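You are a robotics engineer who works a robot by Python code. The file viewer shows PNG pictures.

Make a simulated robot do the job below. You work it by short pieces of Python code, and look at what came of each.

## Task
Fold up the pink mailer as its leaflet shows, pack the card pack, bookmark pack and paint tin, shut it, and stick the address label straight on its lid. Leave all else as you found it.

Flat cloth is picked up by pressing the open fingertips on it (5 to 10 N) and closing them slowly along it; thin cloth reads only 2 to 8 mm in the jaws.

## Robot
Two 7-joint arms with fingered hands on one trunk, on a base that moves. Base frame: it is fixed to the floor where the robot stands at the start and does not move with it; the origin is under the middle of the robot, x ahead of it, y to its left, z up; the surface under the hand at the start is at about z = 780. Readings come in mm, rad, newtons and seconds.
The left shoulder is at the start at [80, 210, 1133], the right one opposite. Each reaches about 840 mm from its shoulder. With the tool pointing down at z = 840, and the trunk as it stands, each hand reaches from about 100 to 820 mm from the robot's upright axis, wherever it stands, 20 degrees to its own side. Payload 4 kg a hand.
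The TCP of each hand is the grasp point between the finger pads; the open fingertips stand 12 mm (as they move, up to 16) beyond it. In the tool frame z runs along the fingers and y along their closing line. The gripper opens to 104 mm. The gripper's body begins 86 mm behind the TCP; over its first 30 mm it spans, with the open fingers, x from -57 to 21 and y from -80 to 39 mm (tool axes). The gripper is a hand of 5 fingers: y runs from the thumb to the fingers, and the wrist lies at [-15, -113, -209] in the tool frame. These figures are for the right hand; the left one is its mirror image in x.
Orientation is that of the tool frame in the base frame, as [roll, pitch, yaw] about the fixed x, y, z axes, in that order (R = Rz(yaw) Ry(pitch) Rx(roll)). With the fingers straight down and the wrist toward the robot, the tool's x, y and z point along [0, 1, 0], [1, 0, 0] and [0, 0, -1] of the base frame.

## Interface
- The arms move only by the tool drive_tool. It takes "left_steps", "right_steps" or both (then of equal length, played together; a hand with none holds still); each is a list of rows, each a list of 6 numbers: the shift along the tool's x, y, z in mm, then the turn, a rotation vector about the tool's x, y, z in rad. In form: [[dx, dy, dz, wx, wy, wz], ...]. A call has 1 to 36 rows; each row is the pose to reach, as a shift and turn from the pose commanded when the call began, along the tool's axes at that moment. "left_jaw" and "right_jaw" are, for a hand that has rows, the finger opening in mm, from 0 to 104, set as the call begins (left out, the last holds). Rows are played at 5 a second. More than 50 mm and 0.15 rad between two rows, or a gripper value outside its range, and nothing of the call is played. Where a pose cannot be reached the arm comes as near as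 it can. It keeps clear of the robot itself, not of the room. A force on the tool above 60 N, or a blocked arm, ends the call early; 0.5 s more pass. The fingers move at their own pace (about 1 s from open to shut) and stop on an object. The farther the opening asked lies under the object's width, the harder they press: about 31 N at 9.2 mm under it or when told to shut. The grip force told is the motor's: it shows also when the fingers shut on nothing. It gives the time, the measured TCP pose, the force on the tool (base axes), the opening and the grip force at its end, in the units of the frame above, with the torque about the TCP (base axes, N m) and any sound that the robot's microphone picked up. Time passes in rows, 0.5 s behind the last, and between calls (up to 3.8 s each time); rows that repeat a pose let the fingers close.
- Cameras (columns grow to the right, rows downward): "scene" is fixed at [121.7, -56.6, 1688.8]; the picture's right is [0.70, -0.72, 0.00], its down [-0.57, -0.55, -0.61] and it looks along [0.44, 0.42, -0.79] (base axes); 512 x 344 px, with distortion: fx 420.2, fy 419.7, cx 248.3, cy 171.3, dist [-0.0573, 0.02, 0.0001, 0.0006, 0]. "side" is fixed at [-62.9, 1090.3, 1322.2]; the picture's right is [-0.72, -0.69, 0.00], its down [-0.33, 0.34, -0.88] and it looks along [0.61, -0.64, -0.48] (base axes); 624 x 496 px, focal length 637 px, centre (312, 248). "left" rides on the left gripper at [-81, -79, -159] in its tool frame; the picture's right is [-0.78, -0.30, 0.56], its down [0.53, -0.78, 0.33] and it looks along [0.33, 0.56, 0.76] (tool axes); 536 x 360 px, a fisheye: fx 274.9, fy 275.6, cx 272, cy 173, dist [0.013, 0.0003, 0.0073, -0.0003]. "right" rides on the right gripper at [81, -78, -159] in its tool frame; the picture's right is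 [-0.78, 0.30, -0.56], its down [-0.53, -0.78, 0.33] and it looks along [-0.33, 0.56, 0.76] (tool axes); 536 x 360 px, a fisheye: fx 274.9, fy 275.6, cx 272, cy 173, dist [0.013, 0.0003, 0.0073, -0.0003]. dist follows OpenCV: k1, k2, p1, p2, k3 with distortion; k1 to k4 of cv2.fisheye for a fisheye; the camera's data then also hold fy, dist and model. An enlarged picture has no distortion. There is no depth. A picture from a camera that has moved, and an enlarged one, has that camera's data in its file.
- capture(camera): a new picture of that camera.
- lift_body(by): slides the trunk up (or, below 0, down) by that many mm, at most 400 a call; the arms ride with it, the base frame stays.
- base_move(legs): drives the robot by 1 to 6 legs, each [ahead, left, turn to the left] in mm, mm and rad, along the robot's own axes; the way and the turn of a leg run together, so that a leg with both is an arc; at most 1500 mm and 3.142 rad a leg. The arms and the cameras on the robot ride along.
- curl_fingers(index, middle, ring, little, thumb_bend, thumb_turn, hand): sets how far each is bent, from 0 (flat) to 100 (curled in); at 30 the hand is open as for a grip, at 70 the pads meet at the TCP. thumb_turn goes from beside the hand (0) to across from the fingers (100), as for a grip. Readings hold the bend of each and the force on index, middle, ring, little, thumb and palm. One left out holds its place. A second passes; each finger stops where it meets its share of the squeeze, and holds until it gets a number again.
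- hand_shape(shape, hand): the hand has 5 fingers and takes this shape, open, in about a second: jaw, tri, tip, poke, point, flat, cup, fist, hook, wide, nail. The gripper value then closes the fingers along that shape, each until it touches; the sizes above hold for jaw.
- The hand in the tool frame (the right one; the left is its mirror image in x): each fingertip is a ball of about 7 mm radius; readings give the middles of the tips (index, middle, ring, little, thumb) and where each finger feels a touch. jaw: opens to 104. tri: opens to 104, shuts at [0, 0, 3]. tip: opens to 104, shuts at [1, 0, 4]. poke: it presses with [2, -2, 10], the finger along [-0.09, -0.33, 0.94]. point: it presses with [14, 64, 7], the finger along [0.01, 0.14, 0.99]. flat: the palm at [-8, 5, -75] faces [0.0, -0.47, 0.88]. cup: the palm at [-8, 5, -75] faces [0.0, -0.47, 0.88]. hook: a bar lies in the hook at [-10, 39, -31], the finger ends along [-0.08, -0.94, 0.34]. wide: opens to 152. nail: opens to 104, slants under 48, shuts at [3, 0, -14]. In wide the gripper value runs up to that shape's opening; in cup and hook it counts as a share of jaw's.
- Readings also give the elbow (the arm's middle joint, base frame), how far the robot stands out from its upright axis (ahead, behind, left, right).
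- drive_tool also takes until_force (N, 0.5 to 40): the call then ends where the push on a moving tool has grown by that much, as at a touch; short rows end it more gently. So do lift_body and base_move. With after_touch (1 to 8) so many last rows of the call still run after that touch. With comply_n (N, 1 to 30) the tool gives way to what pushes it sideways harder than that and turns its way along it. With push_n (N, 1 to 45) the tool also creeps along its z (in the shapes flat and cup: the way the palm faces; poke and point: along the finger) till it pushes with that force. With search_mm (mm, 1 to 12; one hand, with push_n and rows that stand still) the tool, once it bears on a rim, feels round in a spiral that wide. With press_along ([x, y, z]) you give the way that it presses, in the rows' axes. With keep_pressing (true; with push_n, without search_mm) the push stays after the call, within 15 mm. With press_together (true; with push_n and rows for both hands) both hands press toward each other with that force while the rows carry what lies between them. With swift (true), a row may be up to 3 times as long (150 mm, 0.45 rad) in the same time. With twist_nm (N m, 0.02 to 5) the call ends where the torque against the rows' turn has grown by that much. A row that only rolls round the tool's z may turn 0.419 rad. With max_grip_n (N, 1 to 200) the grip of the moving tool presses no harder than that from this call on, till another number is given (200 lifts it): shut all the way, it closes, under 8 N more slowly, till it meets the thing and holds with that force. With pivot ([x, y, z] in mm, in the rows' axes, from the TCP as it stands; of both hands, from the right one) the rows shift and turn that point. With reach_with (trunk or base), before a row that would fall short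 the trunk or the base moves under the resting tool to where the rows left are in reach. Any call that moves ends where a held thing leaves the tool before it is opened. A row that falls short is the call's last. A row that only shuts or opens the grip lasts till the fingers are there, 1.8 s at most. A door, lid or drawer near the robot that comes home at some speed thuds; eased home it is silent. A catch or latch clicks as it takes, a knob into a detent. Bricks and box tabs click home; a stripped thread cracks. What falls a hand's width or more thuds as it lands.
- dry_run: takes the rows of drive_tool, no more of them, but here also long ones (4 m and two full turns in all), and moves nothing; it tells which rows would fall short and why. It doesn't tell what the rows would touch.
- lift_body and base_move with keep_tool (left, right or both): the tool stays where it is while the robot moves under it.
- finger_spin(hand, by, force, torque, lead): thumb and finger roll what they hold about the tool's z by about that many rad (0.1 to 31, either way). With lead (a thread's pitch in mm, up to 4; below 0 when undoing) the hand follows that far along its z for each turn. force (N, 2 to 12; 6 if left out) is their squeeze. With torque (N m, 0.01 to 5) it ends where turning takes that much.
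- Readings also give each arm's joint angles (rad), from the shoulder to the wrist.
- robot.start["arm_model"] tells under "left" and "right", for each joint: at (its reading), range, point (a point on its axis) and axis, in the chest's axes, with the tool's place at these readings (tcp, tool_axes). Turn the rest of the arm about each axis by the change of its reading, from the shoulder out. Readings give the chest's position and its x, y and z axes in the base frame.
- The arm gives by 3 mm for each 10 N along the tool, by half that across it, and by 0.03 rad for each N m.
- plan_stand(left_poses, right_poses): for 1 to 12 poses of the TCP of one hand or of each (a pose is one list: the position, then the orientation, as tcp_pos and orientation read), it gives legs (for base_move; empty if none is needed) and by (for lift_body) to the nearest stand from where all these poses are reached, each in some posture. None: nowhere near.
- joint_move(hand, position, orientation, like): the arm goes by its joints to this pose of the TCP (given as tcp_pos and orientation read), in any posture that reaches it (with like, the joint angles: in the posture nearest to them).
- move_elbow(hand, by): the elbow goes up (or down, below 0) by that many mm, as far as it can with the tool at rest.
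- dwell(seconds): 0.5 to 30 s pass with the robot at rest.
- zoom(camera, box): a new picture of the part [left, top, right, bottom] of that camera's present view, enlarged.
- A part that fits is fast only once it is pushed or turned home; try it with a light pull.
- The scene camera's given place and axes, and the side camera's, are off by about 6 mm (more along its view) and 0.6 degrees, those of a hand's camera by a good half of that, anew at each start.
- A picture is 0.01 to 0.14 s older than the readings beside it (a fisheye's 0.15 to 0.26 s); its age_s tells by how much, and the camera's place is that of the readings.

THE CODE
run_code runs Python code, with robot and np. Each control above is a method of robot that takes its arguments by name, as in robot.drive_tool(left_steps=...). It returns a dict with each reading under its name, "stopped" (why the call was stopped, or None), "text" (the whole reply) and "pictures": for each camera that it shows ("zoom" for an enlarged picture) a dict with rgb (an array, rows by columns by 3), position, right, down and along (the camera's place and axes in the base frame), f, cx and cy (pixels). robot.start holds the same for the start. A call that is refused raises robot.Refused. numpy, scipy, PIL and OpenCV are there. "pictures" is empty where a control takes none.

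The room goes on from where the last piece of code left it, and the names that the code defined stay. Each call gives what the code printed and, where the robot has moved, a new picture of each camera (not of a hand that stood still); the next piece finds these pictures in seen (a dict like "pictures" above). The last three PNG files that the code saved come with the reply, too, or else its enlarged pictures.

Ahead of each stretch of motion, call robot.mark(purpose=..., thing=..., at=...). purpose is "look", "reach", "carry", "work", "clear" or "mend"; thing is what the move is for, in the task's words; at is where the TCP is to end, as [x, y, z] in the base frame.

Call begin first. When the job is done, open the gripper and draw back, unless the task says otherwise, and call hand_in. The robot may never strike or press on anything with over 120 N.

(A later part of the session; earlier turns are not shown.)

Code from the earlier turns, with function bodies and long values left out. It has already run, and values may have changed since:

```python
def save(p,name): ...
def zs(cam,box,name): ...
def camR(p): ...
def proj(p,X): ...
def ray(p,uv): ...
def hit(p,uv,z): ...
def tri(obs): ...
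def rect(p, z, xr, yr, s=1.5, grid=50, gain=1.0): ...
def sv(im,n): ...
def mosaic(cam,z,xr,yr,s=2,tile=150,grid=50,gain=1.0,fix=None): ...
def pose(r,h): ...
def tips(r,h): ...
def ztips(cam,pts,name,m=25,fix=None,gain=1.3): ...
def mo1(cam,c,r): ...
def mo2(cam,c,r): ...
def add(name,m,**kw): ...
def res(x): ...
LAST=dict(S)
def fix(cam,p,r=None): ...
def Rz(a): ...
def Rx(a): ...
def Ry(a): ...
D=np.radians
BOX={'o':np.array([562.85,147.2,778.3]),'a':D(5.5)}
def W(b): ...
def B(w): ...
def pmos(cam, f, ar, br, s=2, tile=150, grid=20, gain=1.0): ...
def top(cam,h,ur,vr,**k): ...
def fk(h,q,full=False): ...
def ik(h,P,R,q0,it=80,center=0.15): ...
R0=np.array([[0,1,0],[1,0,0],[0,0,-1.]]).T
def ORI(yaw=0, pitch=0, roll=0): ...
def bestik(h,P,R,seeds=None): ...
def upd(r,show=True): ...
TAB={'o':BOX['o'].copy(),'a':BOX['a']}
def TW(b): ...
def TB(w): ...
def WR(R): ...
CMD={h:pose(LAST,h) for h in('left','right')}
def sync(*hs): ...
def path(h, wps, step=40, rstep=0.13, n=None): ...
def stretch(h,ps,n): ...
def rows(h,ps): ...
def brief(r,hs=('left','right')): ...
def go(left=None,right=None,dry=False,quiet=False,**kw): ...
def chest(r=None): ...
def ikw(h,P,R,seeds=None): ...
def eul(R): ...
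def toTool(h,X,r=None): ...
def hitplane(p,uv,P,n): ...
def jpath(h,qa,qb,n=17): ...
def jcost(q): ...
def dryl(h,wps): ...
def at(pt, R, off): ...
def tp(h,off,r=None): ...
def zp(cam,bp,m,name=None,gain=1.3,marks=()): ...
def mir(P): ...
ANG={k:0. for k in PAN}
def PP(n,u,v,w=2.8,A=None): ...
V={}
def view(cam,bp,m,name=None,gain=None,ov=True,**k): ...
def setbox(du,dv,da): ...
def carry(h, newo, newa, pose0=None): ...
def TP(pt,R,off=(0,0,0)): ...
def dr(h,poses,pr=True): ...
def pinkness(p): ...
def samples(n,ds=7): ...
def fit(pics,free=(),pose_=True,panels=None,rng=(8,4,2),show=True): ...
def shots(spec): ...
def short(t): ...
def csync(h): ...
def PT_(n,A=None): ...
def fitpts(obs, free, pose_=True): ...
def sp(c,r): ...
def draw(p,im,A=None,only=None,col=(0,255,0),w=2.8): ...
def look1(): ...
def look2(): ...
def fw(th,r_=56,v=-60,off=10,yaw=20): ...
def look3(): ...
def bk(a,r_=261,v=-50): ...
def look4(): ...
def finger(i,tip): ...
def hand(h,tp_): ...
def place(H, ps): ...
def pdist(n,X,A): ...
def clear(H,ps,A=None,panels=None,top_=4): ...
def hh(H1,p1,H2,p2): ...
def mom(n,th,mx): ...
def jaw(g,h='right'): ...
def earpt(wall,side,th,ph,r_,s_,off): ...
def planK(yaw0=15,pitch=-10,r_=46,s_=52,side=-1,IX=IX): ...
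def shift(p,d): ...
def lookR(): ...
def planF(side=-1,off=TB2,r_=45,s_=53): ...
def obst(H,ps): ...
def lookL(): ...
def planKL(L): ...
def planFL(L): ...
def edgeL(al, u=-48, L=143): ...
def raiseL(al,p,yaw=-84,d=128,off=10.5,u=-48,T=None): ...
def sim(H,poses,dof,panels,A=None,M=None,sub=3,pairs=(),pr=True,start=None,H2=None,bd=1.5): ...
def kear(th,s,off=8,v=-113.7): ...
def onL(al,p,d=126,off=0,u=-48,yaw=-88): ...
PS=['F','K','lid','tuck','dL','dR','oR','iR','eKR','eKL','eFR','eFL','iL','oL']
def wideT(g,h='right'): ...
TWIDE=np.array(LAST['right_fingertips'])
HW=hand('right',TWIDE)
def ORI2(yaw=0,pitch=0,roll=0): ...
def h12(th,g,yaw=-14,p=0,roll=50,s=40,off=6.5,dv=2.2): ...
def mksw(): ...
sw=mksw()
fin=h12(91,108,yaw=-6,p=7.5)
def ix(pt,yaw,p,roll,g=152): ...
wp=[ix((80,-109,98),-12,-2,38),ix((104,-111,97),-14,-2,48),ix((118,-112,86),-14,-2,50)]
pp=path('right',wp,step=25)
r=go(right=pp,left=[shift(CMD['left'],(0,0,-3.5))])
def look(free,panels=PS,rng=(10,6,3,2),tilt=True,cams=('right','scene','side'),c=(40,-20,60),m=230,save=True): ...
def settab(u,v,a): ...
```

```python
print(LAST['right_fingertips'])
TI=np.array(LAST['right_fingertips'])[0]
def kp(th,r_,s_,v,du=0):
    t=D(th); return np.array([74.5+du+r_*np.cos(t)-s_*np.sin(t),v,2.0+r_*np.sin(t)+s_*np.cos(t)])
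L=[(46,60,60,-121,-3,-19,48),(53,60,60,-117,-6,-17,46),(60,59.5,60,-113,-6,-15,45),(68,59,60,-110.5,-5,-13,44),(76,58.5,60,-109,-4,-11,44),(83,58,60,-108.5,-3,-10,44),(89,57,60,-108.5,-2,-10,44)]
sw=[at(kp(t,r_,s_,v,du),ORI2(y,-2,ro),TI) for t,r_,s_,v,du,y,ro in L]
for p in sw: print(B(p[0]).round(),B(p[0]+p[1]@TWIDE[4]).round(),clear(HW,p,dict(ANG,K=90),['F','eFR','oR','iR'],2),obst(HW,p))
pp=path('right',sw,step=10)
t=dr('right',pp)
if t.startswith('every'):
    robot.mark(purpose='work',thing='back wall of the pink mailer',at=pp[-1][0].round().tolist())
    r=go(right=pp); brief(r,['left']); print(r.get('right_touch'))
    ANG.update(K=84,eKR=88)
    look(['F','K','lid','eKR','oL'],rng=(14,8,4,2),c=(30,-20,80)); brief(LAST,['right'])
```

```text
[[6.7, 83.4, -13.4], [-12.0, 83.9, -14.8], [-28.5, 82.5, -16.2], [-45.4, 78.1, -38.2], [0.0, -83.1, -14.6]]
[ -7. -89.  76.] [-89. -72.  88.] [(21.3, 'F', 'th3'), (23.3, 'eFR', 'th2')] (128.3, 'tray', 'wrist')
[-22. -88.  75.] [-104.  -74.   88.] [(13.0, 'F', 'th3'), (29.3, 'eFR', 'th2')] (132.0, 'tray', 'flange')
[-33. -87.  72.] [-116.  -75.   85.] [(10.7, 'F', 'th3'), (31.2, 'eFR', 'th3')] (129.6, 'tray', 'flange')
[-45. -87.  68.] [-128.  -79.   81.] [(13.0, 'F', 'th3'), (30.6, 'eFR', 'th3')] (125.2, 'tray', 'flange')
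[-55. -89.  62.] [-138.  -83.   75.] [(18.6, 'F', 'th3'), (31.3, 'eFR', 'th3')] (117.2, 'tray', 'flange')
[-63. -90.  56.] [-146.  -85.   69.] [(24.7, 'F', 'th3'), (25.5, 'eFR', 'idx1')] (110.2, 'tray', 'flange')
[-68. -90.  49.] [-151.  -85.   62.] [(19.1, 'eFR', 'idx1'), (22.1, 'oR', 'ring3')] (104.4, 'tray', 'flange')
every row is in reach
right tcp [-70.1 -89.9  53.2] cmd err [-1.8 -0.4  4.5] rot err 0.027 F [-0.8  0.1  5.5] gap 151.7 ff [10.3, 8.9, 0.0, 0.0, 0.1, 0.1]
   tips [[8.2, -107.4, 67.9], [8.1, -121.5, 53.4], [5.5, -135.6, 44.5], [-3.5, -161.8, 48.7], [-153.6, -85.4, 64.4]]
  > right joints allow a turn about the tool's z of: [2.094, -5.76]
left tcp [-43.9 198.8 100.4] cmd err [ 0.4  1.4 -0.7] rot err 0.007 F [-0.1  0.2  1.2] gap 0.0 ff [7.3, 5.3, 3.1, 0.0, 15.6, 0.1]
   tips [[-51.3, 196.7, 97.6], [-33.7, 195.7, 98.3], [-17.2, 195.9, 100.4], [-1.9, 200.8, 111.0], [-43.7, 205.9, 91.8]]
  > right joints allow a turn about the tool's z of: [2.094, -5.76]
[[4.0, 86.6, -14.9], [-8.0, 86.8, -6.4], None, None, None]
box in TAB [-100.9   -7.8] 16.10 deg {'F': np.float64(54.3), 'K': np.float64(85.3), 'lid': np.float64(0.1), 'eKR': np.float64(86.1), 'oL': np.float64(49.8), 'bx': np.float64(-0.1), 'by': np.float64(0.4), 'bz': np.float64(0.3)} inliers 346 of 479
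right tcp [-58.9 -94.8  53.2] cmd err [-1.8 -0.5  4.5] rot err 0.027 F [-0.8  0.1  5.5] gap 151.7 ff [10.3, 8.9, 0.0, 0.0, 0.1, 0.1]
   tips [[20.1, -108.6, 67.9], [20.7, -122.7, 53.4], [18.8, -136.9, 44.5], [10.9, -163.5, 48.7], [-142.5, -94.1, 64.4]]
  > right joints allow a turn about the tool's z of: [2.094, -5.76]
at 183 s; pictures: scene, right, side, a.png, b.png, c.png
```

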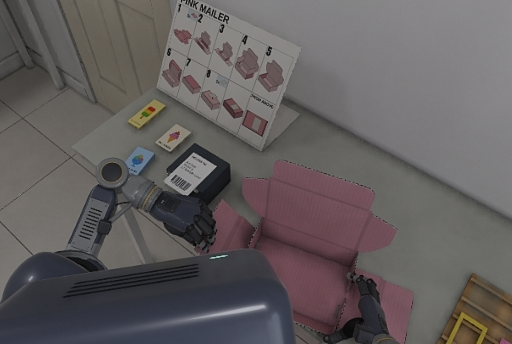

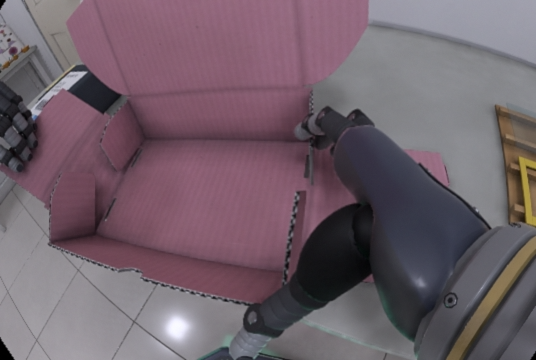

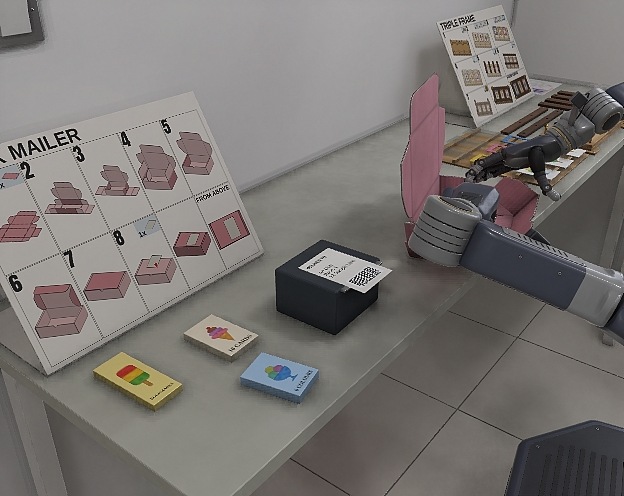

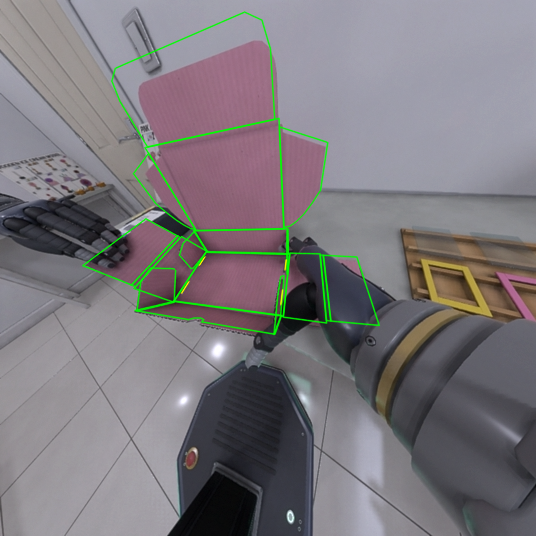

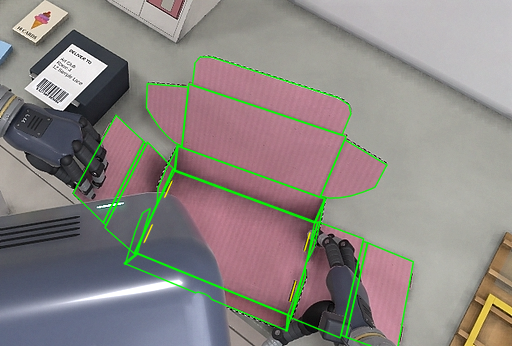

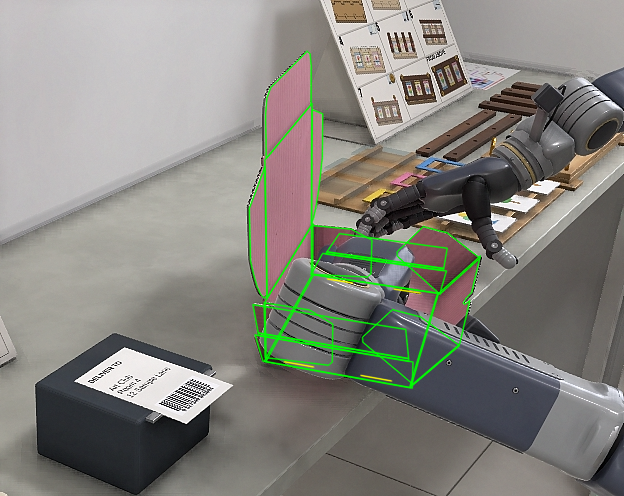

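```python
robot.mark(purpose='work',thing='front wall of the pink mailer',at=pose(LAST,'right')[0].round().tolist())
r=upd(robot.curl_fingers(thumb_bend=53,hand='right')); brief(r); print(r['right_bend'],r['right_fingertips'],r.get('right_touch'))
ANG.update(F=85)
look(['F','K','lid','eKR','eFR','eFL','oL'],rng=(8,4,2),c=(0,-20,40),m=170); brief(LAST,['right'])
```

```text
left tcp [-45.6 194.9 100.7] cmd err [ 0.7  1.4 -0.4] rot err 0.006 F [ 0.2  0.  -0.1] gap 0.0 ff [7.4, 5.0, 3.1, 0.0, 15.7, 0.0]
   tips [[-52.9, 192.4, 97.9], [-35.2, 192.2, 98.6], [-18.7, 193.2, 100.7], [-3.7, 198.9, 111.3], [-45.6, 201.9, 92.1]]
right tcp [-59.1 -94.6  53. ] cmd err [-2.1 -0.4  4.3] rot err 0.022 F [-2.9  0.2  4.4] gap 105.2 ff [11.7, 11.5, 0.0, 0.1, 0.7, 0.1]
   tips [[21.2, -108.1, 65.9], [20.9, -123.4, 52.1], [18.6, -136.6, 43.9], [10.8, -163.2, 48.2], [-97.1, -101.4, 38.5]]
[16.0, 16.0, 13.0, 0.0, 33.0, 100.0] [[7.3, 81.2, -12.4], [-13.2, 83.0, -12.9], [-28.5, 82.5, -16.2], [-45.4, 78.1, -38.2], [-18.7, -36.6, 3.0]] [[2.5, 87.0, -14.7], [-8.9, 86.8, -6.3], None, None, [-9.2, -28.0, -19.5]]
box in TAB [-99.7  -7.6] 16.40 deg {'F': np.float64(75.7), 'K': np.float64(87.4), 'lid': np.float64(-0.7), 'eKR': np.float64(86.3), 'eFR': np.float64(90.6), 'eFL': np.float64(8.3), 'oL': np.float64(50.0), 'bx': np.float64(0.0), 'by': np.float64(0.5), 'bz': np.float64(0.8)} inliers 307 of 459
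right tcp [-60.8 -94.2  53. ] cmd err [-2.1 -0.4  4.3] rot err 0.022 F [-2.9  0.2  4.4] gap 105.2 ff [11.7, 11.5, 0.0, 0.1, 0.7, 0.1]
   tips [[19.5, -108.1, 65.9], [19.1, -123.3, 52.1], [16.7, -136.5, 43.9], [8.8, -163.1, 48.2], [-98.8, -100.7, 38.5]]
at 185 s; pictures: scene, right, side, a.png, b.png, c.png
```

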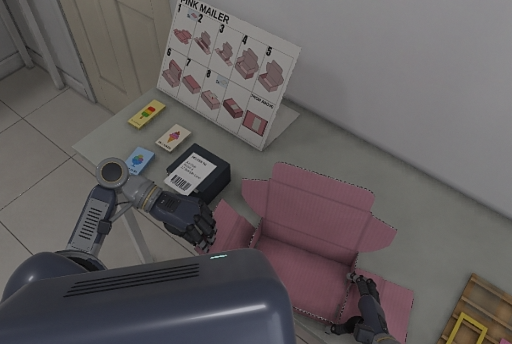

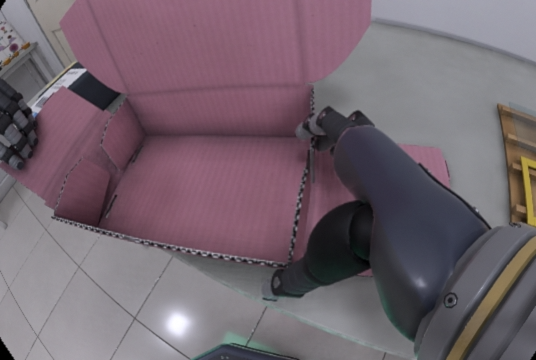

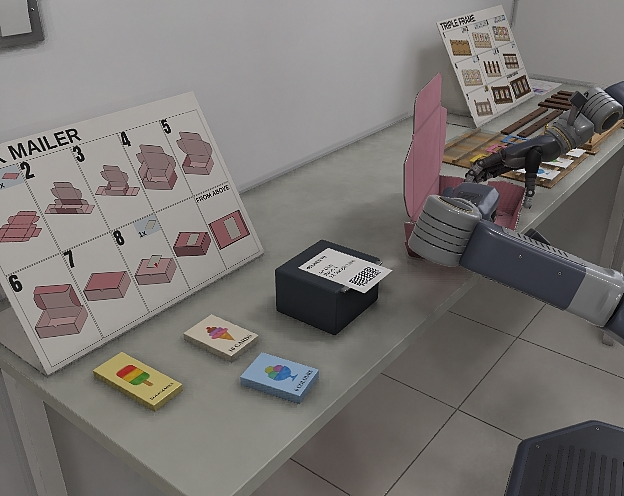

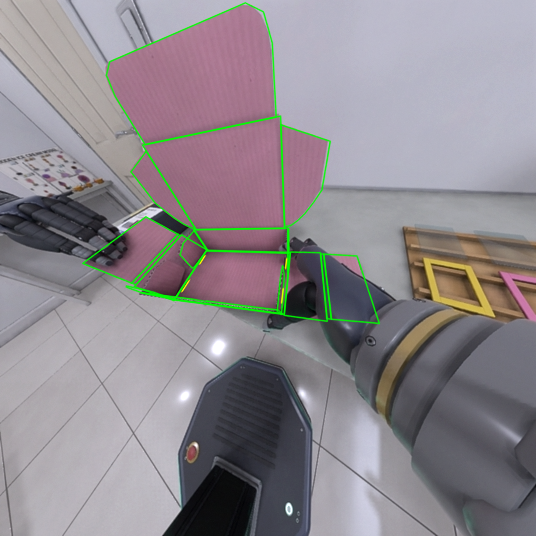

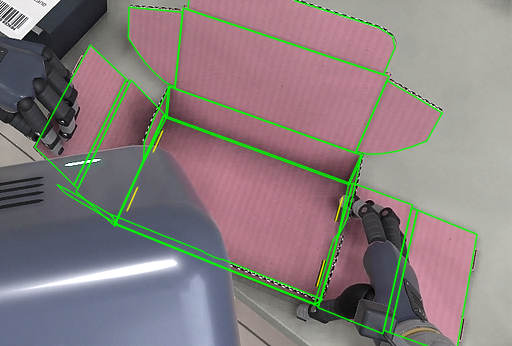

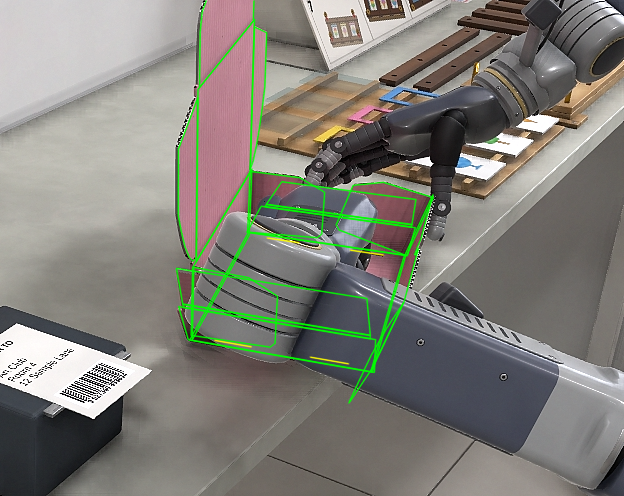

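```python
print(r['text'])
ANG.update(eFL=88,bx=0,by=0,bz=0)
view('right',(-75,-100,50),70); view('side',(-75,-100,50),80); view('scene',(-75,-70,50),90); view('left',(-75,60,50),110)
fit([V['right'],V['side'],V['scene'],V['left']],free=['F'],pose_=False,panels=['F','eFR','eFL'],rng=(6,3,2))
for k,n in zip(['right','side','left'],'abc'): sv(draw(V[k],V[k]['im'].copy()),n+'.png')
```

```text
clock: 184.6
left_tcp_pos: [349.0, 294.2, 879.0]
left_orientation: [2.529, -0.005, 0.335]
left_contact_force: [0.2, 0.1, -0.1]
left_mean force: [-0.03, 0.14, 0.49]
left_torque: [0.01, -0.1, -0.04]
left_finger_gap: 0.0
left_grasp_force: 16.3
left_shape: jaw
left_bend: [71.0, 71.0, 72.0, 72.0, 68.0, 100.0]
left_finger forces: [7.4, 5.0, 3.1, 0.0, 15.7, 0.0]
left_fingertips: [[-7.2, 0.7, 3.9], [10.5, 0.6, 3.0], [26.9, 0.4, 0.4], [41.7, 1.3, -11.8], [-0.4, -10.7, 3.0]]
left_touch: [[-6.8, -3.4, 4.5], [10.4, -4.1, 4.5], [27.3, -4.9, -0.2], -, [-1.6, -5.8, 3.0]]
left_joint angles: [1.461, 0.597, -1.192, 1.681, 1.88, -1.777, -1.323]
left_elbow: [33.5, 386.5, 882.6]
right_tcp_pos: [443.0, 20.0, 831.3]
right_orientation: [-3.122, -0.761, 1.808]
right_contact_force: [-2.8, -0.9, 4.4]
right_mean force: [-2.11, -1.03, 6.33]
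right_torque: [-0.08, -0.58, -0.02]
right_finger_gap: 105.2
right_grasp_force: 11.7
right_shape: fingers
right_bend: [16.0, 16.0, 13.0, 0.0, 33.0, 100.0]
right_finger forces: [11.7, 11.5, 0.0, 0.1, 0.7, 0.1]
right_fingertips: [[7.3, 81.2, -12.4], [-13.2, 83.0, -12.9], [-28.5, 82.5, -16.2], [-45.4, 78.1, -38.2], [-18.7, -36.6, 3.0]]
right_touch: [[2.5, 87.0, -14.7], [-8.9, 86.8, -6.3], -, -, [-9.2, -28.0, -19.5]]
right_joint angles: [1.583, 1.136, -2.271, 2.243, 0.394, -0.473, 1.501]
right_elbow: [284.8, -439.8, 1017.3]
trunk travel left (down, up): [-508.0, 332.0]
robot x, y, heading: [77.1, 4.2, 0.315]
stands out: [451.0, 270.0, 450.0, 561.0]
chest position: [76.6, 3.8, 1132.7]
chest axes: [[0.951, 0.3093, -0.0005], [-0.3093, 0.951, -0.0001], [0.0004, 0.0002, 1.0]]
box in TAB [-99.7  -7.6] 16.40 deg {'F': np.float64(75.8)} inliers 53 of 81
at 185 s; pictures: a.png, b.png, c.png
```

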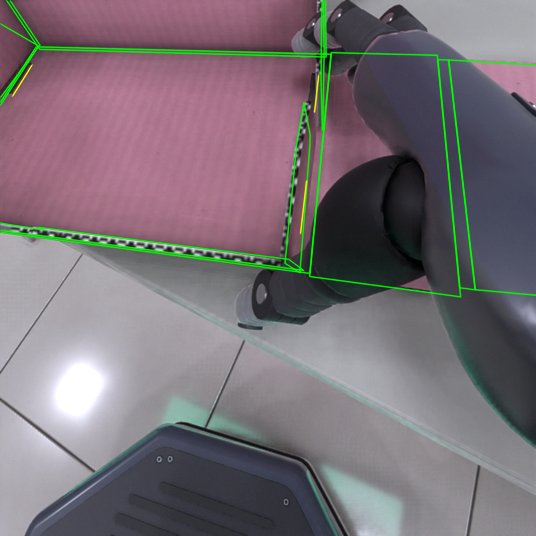

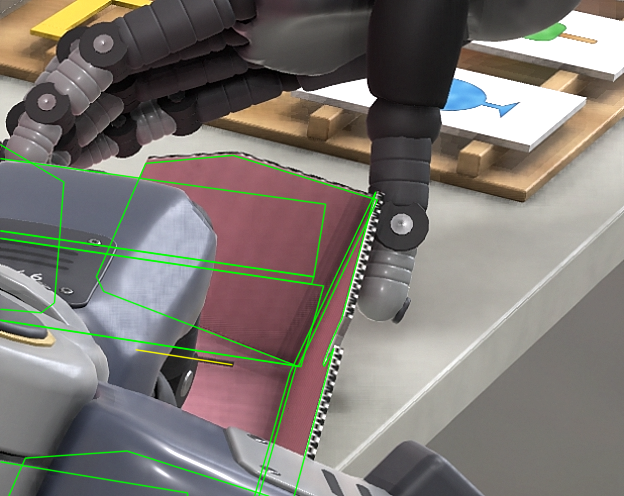

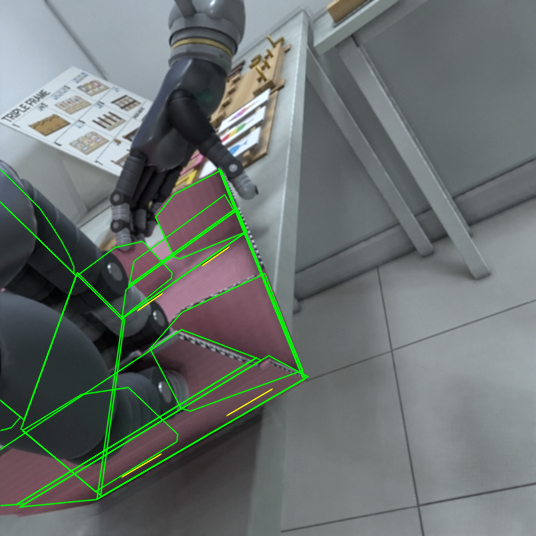

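```python
r=upd(robot.curl_fingers(thumb_bend=43,hand='right')); brief(r,['right']); print(r['right_bend'],r['right_fingertips'],r.get('right_touch'),r['right_mean force'])
ANG.update(F=85)
look(['F','K','lid'],rng=(8,4,2),c=(0,-20,40),m=170,tilt=False,panels=['F','K','lid','tuck','dL','dR','oR','iR','eKR','eFR','oL'],save=False)
view('right',(-30,-100,50),90,'a.png'); view('side',(-30,-100,50),100,'b.png'); view('left',(-40,90,50),130,'c.png')
```

```text
right tcp [-60.6 -94.   53.1] cmd err [-1.9 -0.2  4.4] rot err 0.022 F [-1.9  0.7  6.1] gap 121.0 ff [11.9, 11.0, 0.0, 0.0, 0.0, 0.0]
   tips [[19.6, -107.9, 66.0], [19.2, -123.2, 52.2], [16.9, -136.3, 44.0], [9.0, -162.9, 48.3], [-113.3, -101.5, 40.5]]
[15.0, 16.0, 13.0, 0.0, 32.0, 100.0] [[7.3, 81.2, -12.4], [-13.2, 83.0, -12.9], [-28.5, 82.5, -16.2], [-45.4, 78.1, -38.2], [-19.6, -51.0, -0.2]] [[3.4, 87.2, -14.8], [-9.0, 86.7, -6.3], None, None, None] [-1.78, -0.68, 6.16]
box in TAB [-99.4  -7.7] 16.43 deg {'F': np.float64(71.5), 'K': np.float64(86.5), 'lid': np.float64(-0.3)} inliers 227 of 388
at 186 s; pictures: scene, right, side, a.png, b.png, c.png
```

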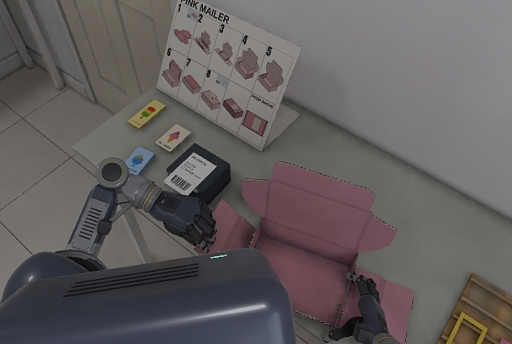

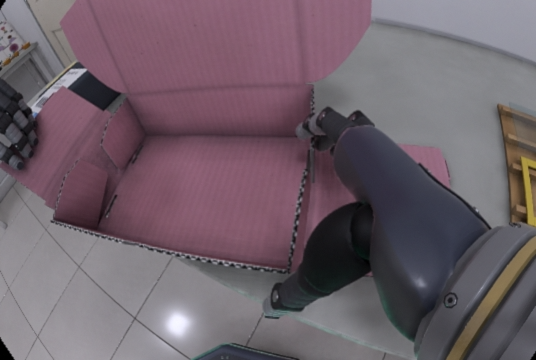

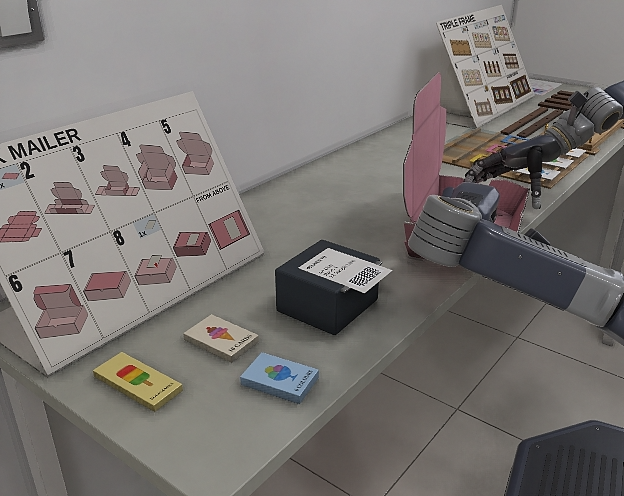

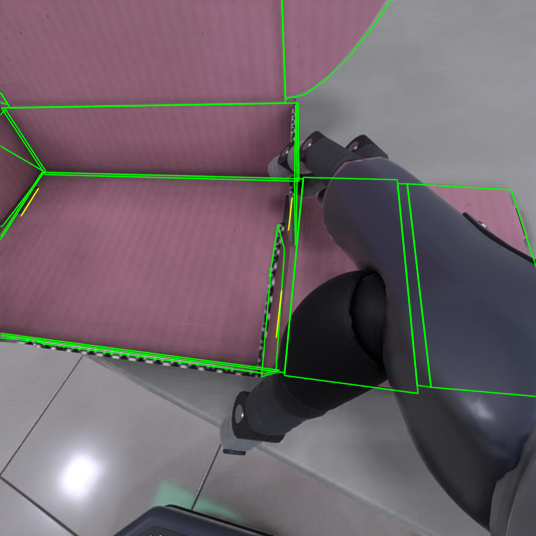

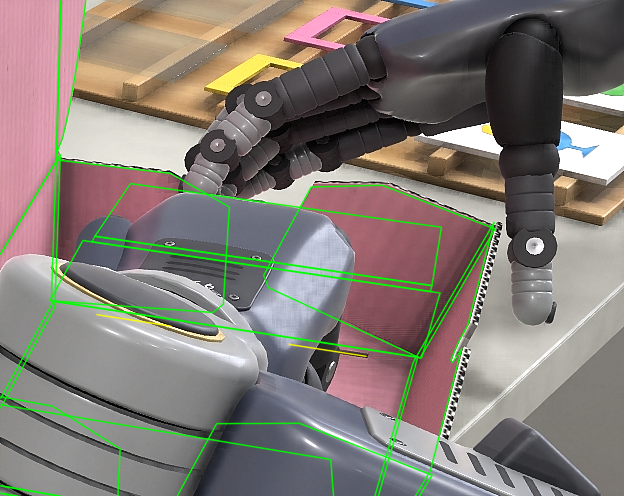

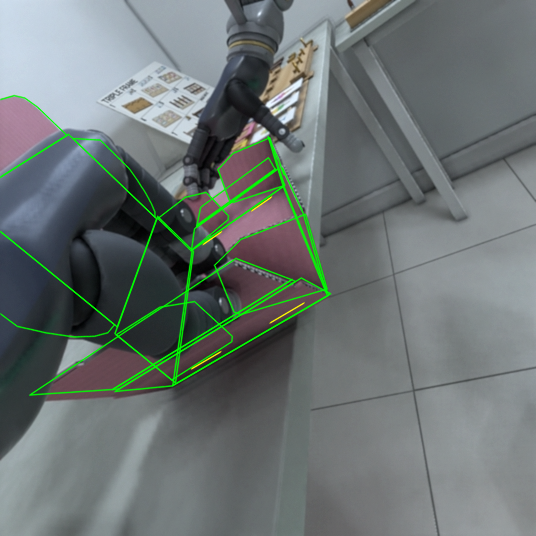

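```python
r=upd(robot.curl_fingers(thumb_bend=63,hand='right')); brief(r,['right']); print(r['right_bend'],r['right_fingertips'],r.get('right_touch'),r['right_mean force'])
ANG.update(F=85)
look(['F','K','lid'],rng=(8,4,2),c=(0,-20,40),m=170,tilt=False,panels=['F','K','lid','tuck','dL','dR','oR','iR','eKR','eFR','oL'],save=False)
view('right',(-30,-100,50),90,'a.png'); view('side',(-30,-100,50),100,'b.png'); view('left',(-40,90,50),130,'c.png')
```

```text
right tcp [-61.2 -93.9  53.1] cmd err [-2.  -0.3  4.4] rot err 0.022 F [-2.2 -0.2  4.9] gap 108.6 ff [11.7, 11.0, 0.0, 0.0, 0.2, 0.0]
   tips [[19.1, -107.9, 66.0], [18.7, -123.1, 52.2], [16.3, -136.3, 44.0], [8.4, -162.9, 48.3], [-101.1, -98.8, 39.8]]
[15.0, 16.0, 13.0, 0.0, 33.0, 100.0] [[7.3, 81.2, -12.4], [-13.2, 83.0, -12.9], [-28.5, 82.5, -16.2], [-45.4, 78.1, -38.2], [-16.9, -38.8, 3.1]] [[3.0, 86.9, -15.1], [-8.5, 87.4, -7.6], None, None, None] [-1.89, -1.05, 6.0]
box in TAB [-98.8  -7.6] 16.42 deg {'F': np.float64(82.1), 'K': np.float64(87.0), 'lid': np.float64(-0.8)} inliers 253 of 412
at 187 s; pictures: scene, right, side, a.png, b.png, c.png
```

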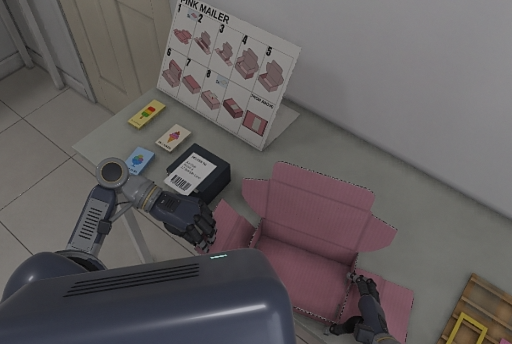

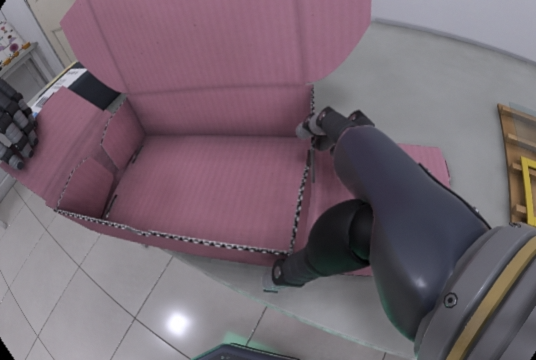

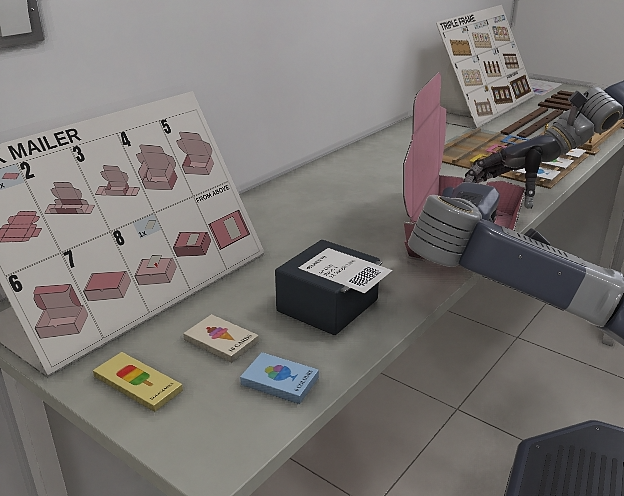

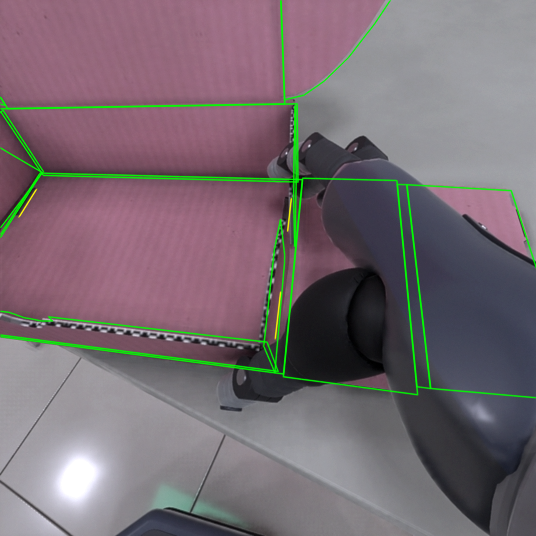

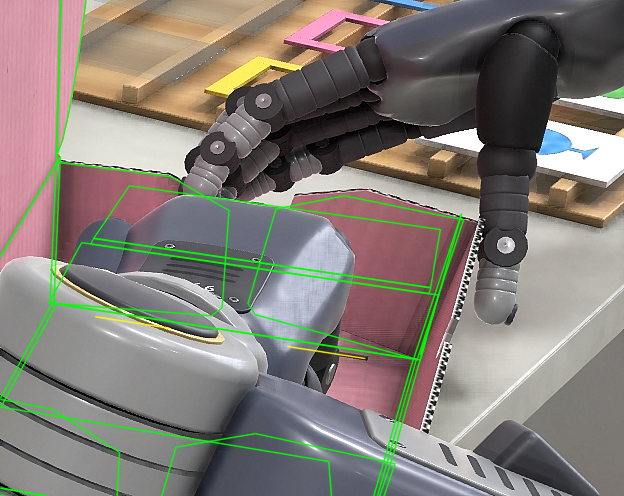

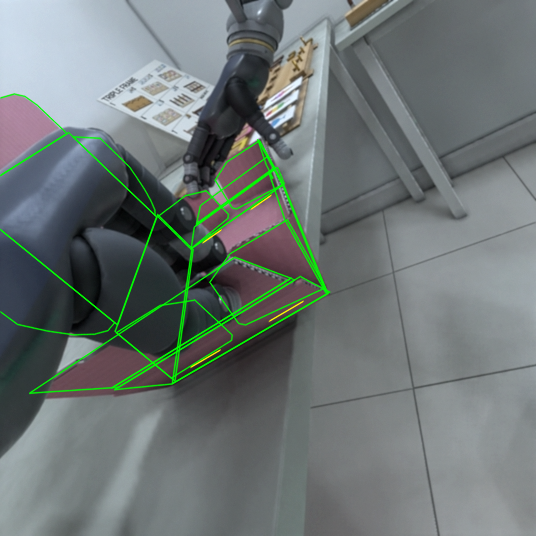

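```python
G=52
HLg=hand('left',jaw(G,'left')); TM=jaw(G,'left')[1]
ANG.update(F=80,K=87,eFL=88,eKL=88,oL=50,sL=0,iL=0)
def mid(v,h,p,u=2,yaw=-90,g=G): return at((u,v,h),ORI(yaw,p),jaw(g,'left')[1])
def onP(al,p,d,off,u=2):
    a=D(al); return mid(117+d*np.cos(a)+off*np.sin(a),1.4+d*np.sin(a)-off*np.cos(a),p,u)
def onI(psi,p,d,off=9.5,u=2,g=G):
    s=D(psi); k=min(psi,90); hv,hh_=117-6.6*np.sin(D(k)),70.1+6.6*np.cos(D(k))
    return mid(hv-d*np.sin(s)+off*np.cos(s),hh_+d*np.cos(s)+off*np.sin(s),p,u,g=g)
cur=CMD['left']
back=(cur[0]-38*cur[1][:,2],cur[1])
ap=[back,onP(50,36,172,5,-18),onP(50,36,160,24,-4),onP(50,36,128,22)]
push=[onP(a,p,d,o) for a,p,d,o in [(55,35,127,15),(65,32,127,14),(75,29,127,12),(85,26,128,11)]]
roll_=[onI(ps,p,d) for ps,p,d in [(5,24,54),(18,21,52),(32,18,50),(46,14,48),(60,10,47),(75,6,46),(90,3,46),(105,1,46),(120,0,46),(135,0,46)]]
pa=path('left',ap,step=25)
for p in pa: print(B(p[0]).round(),clear(HLg,p,top_=2),obst(HLg,p))
LIM={'oL':(-5,91),'sL':(-20,95),'iL':(-20,120)}
A,M,log=sim(HLg,[ap[-1]]+push+roll_,['oL','sL','iL'],['oL','sL','iL'])
HRc=hand('right',LAST['right_fingertips']); print([hh(HLg,p,HRc,pose(LAST,'right'))[0] for p in roll_])
dr('left',pa+push+roll_)
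```

```text
[-47. 205. 117.] [(17.2, 'iL', 'th3'), (65.2, 'sL', 'th3')] (107.3, 'label', 'th2')
[-46. 216. 132.] [(23.6, 'iL', 'th3'), (82.7, 'sL', 'th3')] (108.6, 'label', 'th2')
[-41. 231. 126.] [(23.6, 'iL', 'mid3'), (82.0, 'sL', 'mid3')] (97.7, 'label', 'th2')
[-35. 246. 120.] [(18.7, 'iL', 'mid3'), (84.2, 'sL', 'mid3')] (88.4, 'label', 'th2')
[-29. 260. 114.] [(22.4, 'iL', 'mid3'), (89.0, 'sL', 'mid3')] (80.6, 'label', 'th3')
[-22. 264. 103.] [(19.5, 'iL', 'mid3'), (83.8, 'sL', 'mid3')] (71.7, 'label', 'th3')
[-15. 267.  92.] [(20.4, 'iL', 'mid3'), (79.9, 'sL', 'mid3')] (64.1, 'label', 'th3')
[-12. 256.  81.] [(7.5, 'iL', 'mid2'), (64.2, 'sL', 'mid3')] (59.9, 'label', 'th2')
[ -9. 245.  69.] [(-2.0, 'iL', 'mid2'), (48.8, 'sL', 'mid3')] (55.8, 'label', 'th2')
{'oL': 50, 'sL': 1, 'iL': 0} [('iL', 'mid2', [2.0, 261.0], -0.0)] [(71.8, 'dL', 'lit2')] (55.8, 'label', 'th2')
{'oL': 57, 'sL': 2, 'iL': 2} [('iL', 'mid2', [2.0, 260.0], -0.0)] [(50.2, 'table', 'th3')] (57.8, 'label', 'th2')
{'oL': 65, 'sL': 3, 'iL': 3} [('iL', 'mid2', [2.0, 257.0], -0.0)] [(46.3, 'dL', 'lit3')] (67.9, 'label', 'th2')
{'oL': 74, 'sL': 4, 'iL': 4} [('iL', 'mid2', [2.0, 258.0], -0.0)] [(39.5, 'dL', 'lit3')] (84.1, 'label', 'th2')
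{'oL': 82, 'sL': 6, 'iL': 5} [('iL', 'mid2', [2.0, 260.0], -0.1)] [(39.7, 'dL', 'lit3')] (102.8, 'label', 'th2')
{'oL': 88, 'sL': 7, 'iL': 6} [('iL', 'mid3', [2.0, 259.0], -0.1)] [(39.9, 'dL', 'lit3')] (116.8, 'disp', 'th2')
{'oL': 91, 'sL': 9, 'iL': 9} [('iL', 'mid2', [2.0, 261.0], -0.1)] [(39.8, 'dL', 'lit3')] (124.8, 'disp', 'th2')
{'oL': 92, 'sL': 16, 'iL': 14} [('iL', 'mid3', [2.0, 242.0], -0.3)] [(39.4, 'lid', 'lit3')] (132.4, 'disp', 'th2')
{'oL': 92, 'sL': 29, 'iL': 15} [('iL', 'mid3', [2.0, 239.0], -0.4)] [(38.9, 'lid', 'lit3')] (139.0, 'disp', 'th2')
{'oL': 91, 'sL': 44, 'iL': 15} [('iL', 'mid3', [2.0, 238.0], -0.4)] [(30.4, 'eFL', 'th3')] (144.7, 'disp', 'th2')
{'oL': 91, 'sL': 58, 'iL': 16} [('iL', 'mid3', [2.0, 237.0], -0.4)] [(20.9, 'eFL', 'th3')] (148.9, 'disp', 'th2')
{'oL': 91, 'sL': 74, 'iL': 16} [('iL', 'mid3', [2.0, 237.0], -0.4)] [(11.2, 'eFL', 'th3')] (151.3, 'disp', 'th2')
{'oL': 89, 'sL': 88, 'iL': 17} [('iL', 'mid3', [2.0, 239.0], -0.4)] [(5.5, 'eFL', 'th3')] (149.9, 'disp', 'flange')
{'oL': 84, 'sL': 95, 'iL': 26} [('oL', 'th3', [-9.0, 173.0], -0.1), ('iL', 'mid3', [2.0, 245.0], -0.4)] [(6.7, 'eFL', 'th3')] (143.0, 'disp', 'flange')
{'oL': 76, 'sL': 95, 'iL': 41} [('oL', 'th3', [-9.0, 165.0], -0.1), ('iL', 'mid3', [2.0, 252.0], -0.3)] [(11.7, 'eFL', 'th3')] (132.5, 'disp', 'flange')
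[221.7, 207.5, 192.7, 178.6, 166.0, 155.2, 147.4, 142.5, 141.1, 144.6]
every row is in reach
at 187 s; pictures: scene, side
```

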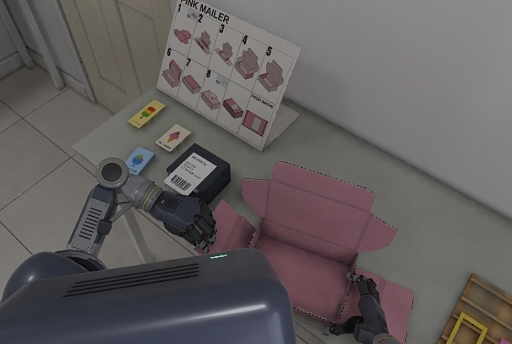

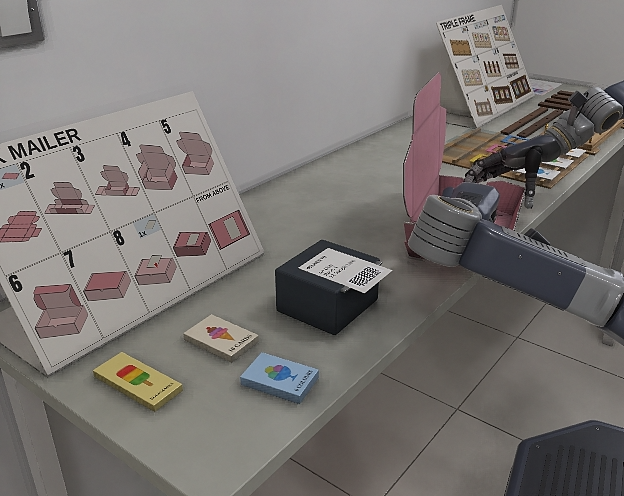

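```python
ap=[back,onP(50,36,170,6,-18),onP(50,36,156,24,-4),onP(52,36,128,22)]
pp=path('left',ap+push[:3],step=28)
robot.mark(purpose='work',thing='left side wall of the pink mailer',at=pp[-1][0].round().tolist())
r=go(left=pp,right=[CMD['right']]*len(pp),left_jaw=52,max_grip_n=200); print(r['right_fingertips'],r['right_mean force'] if 'right_mean force' in r else '')
ANG.update(oL=75,sL=4,iL=4)
look(['F','K','lid','oL'],rng=(8,4,2),c=(0,-20,40),m=170,tilt=False,panels=['F','K','lid','tuck','dL','dR','oR','iR','eKR','eFR','oL','iL'],save=False)
view('right',(-10,20,50),150,'a.png'); view('side',(-10,0,50),170,'b.png'); view('left',(-30,110,50),130,'c.png')
```

```text
left tcp [-10.5 191.4 107.6] cmd err [-1.5 -0.9 -0.9] rot err 0.004 F [-0.1 -0.1 -0.1] gap 50.8 ff [0.1, 0.0, 0.1, 0.0, 0.1, 0.0]
   tips [[-17.1, 160.2, 119.4], [0.2, 161.3, 121.9], [16.4, 162.1, 124.1], [30.4, 166.0, 135.2], [-10.1, 219.1, 88.8]]
right tcp [-60.  -92.9  51.3] cmd err [-0.3  0.7  2.6] rot err 0.012 F [-0.8 -0.1  3. ] gap 96.8 ff [10.4, 8.7, 0.0, 0.0, 1.4, 0.0]
   tips [[22.3, -108.3, 64.2], [21.3, -122.0, 50.6], [17.4, -135.2, 41.3], [9.5, -161.8, 45.6], [-86.2, -98.9, 40.0]]
  > left joints allow a turn about the tool's z of: [2.269, -3.665]
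  > right joints allow a turn about the tool's z of: [2.094, -5.76]
[[7.1, 83.3, -13.8], [-12.2, 84.4, -13.5], [-28.5, 82.5, -16.2], [-45.4, 78.1, -38.2], [-15.0, -24.9, 2.1]] 
box in TAB [-93.6  -8.2] 15.22 deg {'F': np.float64(80.3), 'K': np.float64(87.4), 'lid': np.float64(0.1), 'oL': np.float64(71.7)} inliers 135 of 230
at 189 s; pictures: scene, right, left, side, a.png, b.png, c.png
```

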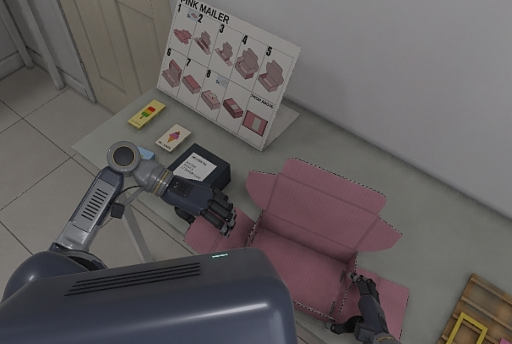

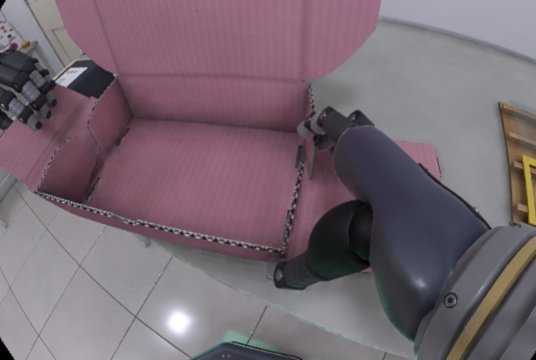

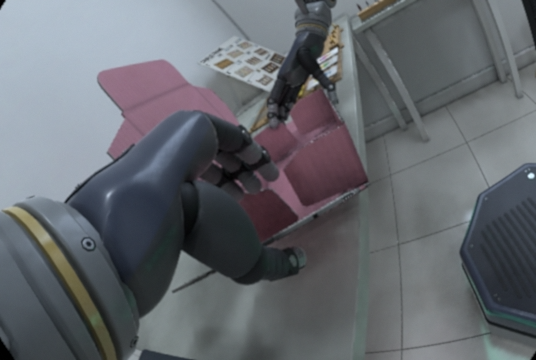

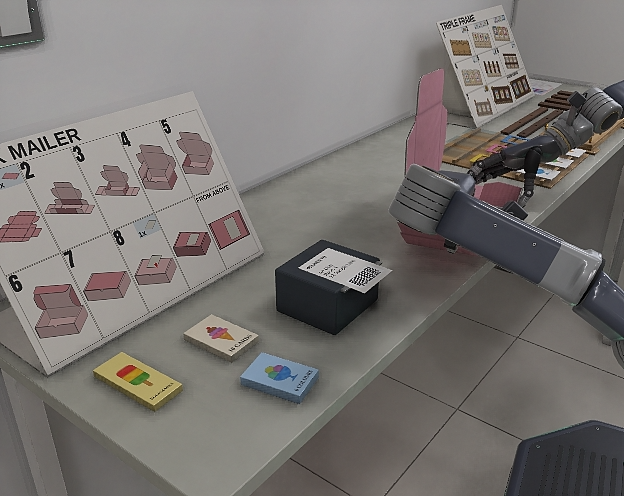

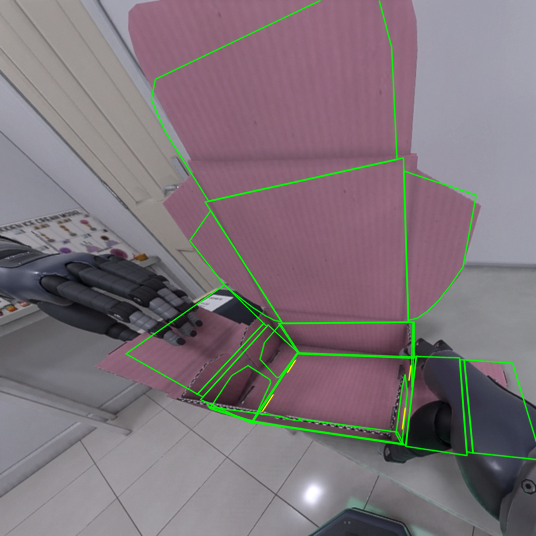

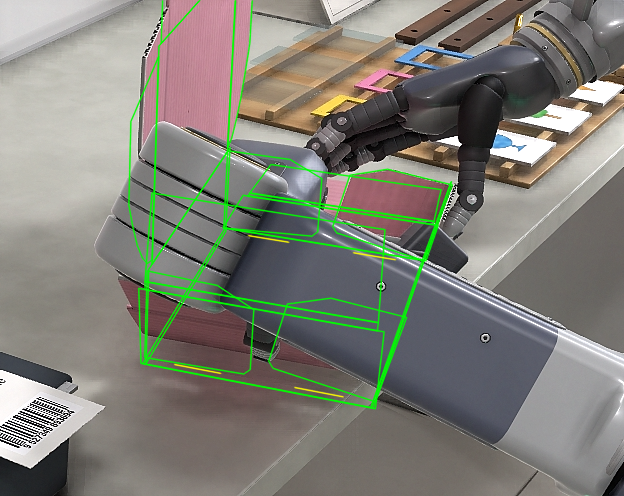

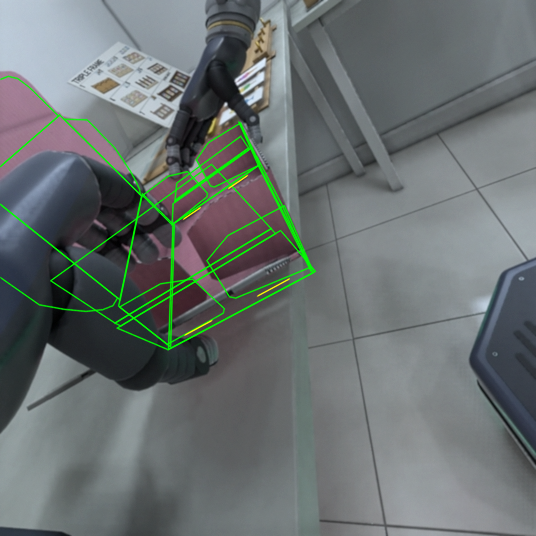

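```python
settab(-90,-10,12.5); ANG.update(F=88,K=89,lid=0,oL=42,sL=0,iL=0,bx=3,by=0,bz=6,eKR=90)
PS2=['F','K','lid','tuck','dL','dR','oR','iR','eKR','eFR','oL','iL','eFL','eKL']
for k in ('right','scene','side','left'): view(k,(10,20,60),{'left':200,'right':200}.get(k,270))
pics=[V[k] for k in ('right','scene','side','left')]
fit(pics,free=['F','K','oL','bx','by','bz'],panels=PS2,rng=(16,10,6,3,2))
for k,n in zip(['right','scene','side'],'abc'): sv(draw(V[k],V[k]['im'].copy()),n+'.png')
brief(LAST)
```

```text
box in TAB [-99.3   3.4] 16.09 deg {'F': np.float64(79.4), 'K': np.float64(87.2), 'oL': np.float64(33.2), 'bx': np.float64(7.0), 'by': np.float64(-0.0), 'bz': np.float64(15.2)} inliers 366 of 616
left tcp [-14.3 180.6 107.6] cmd err [-1.5 -0.9 -0.9] rot err 0.004 F [-0.1 -0.1 -0.1] gap 50.8 ff [0.1, 0.0, 0.1, 0.0, 0.1, 0.0]
   tips [[-20.7, 149.4, 119.4], [-3.4, 150.6, 121.9], [12.8, 151.5, 124.1], [26.8, 155.5, 135.2], [-14.0, 208.4, 88.8]]
right tcp [ -62.1 -104.    51.3] cmd err [-0.4  0.7  2.6] rot err 0.012 F [-0.8 -0.1  3. ] gap 96.8 ff [10.4, 8.7, 0.0, 0.0, 1.4, 0.0]
   tips [[20.3, -118.9, 64.2], [19.4, -132.6, 50.6], [15.5, -145.8, 41.3], [7.8, -172.5, 45.6], [-88.3, -110.1, 40.0]]
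  > left joints allow a turn about the tool's z of: [2.269, -3.665]
  > right joints allow a turn about the tool's z of: [2.094, -5.76]
at 189 s; pictures: a.png, b.png, c.png
```

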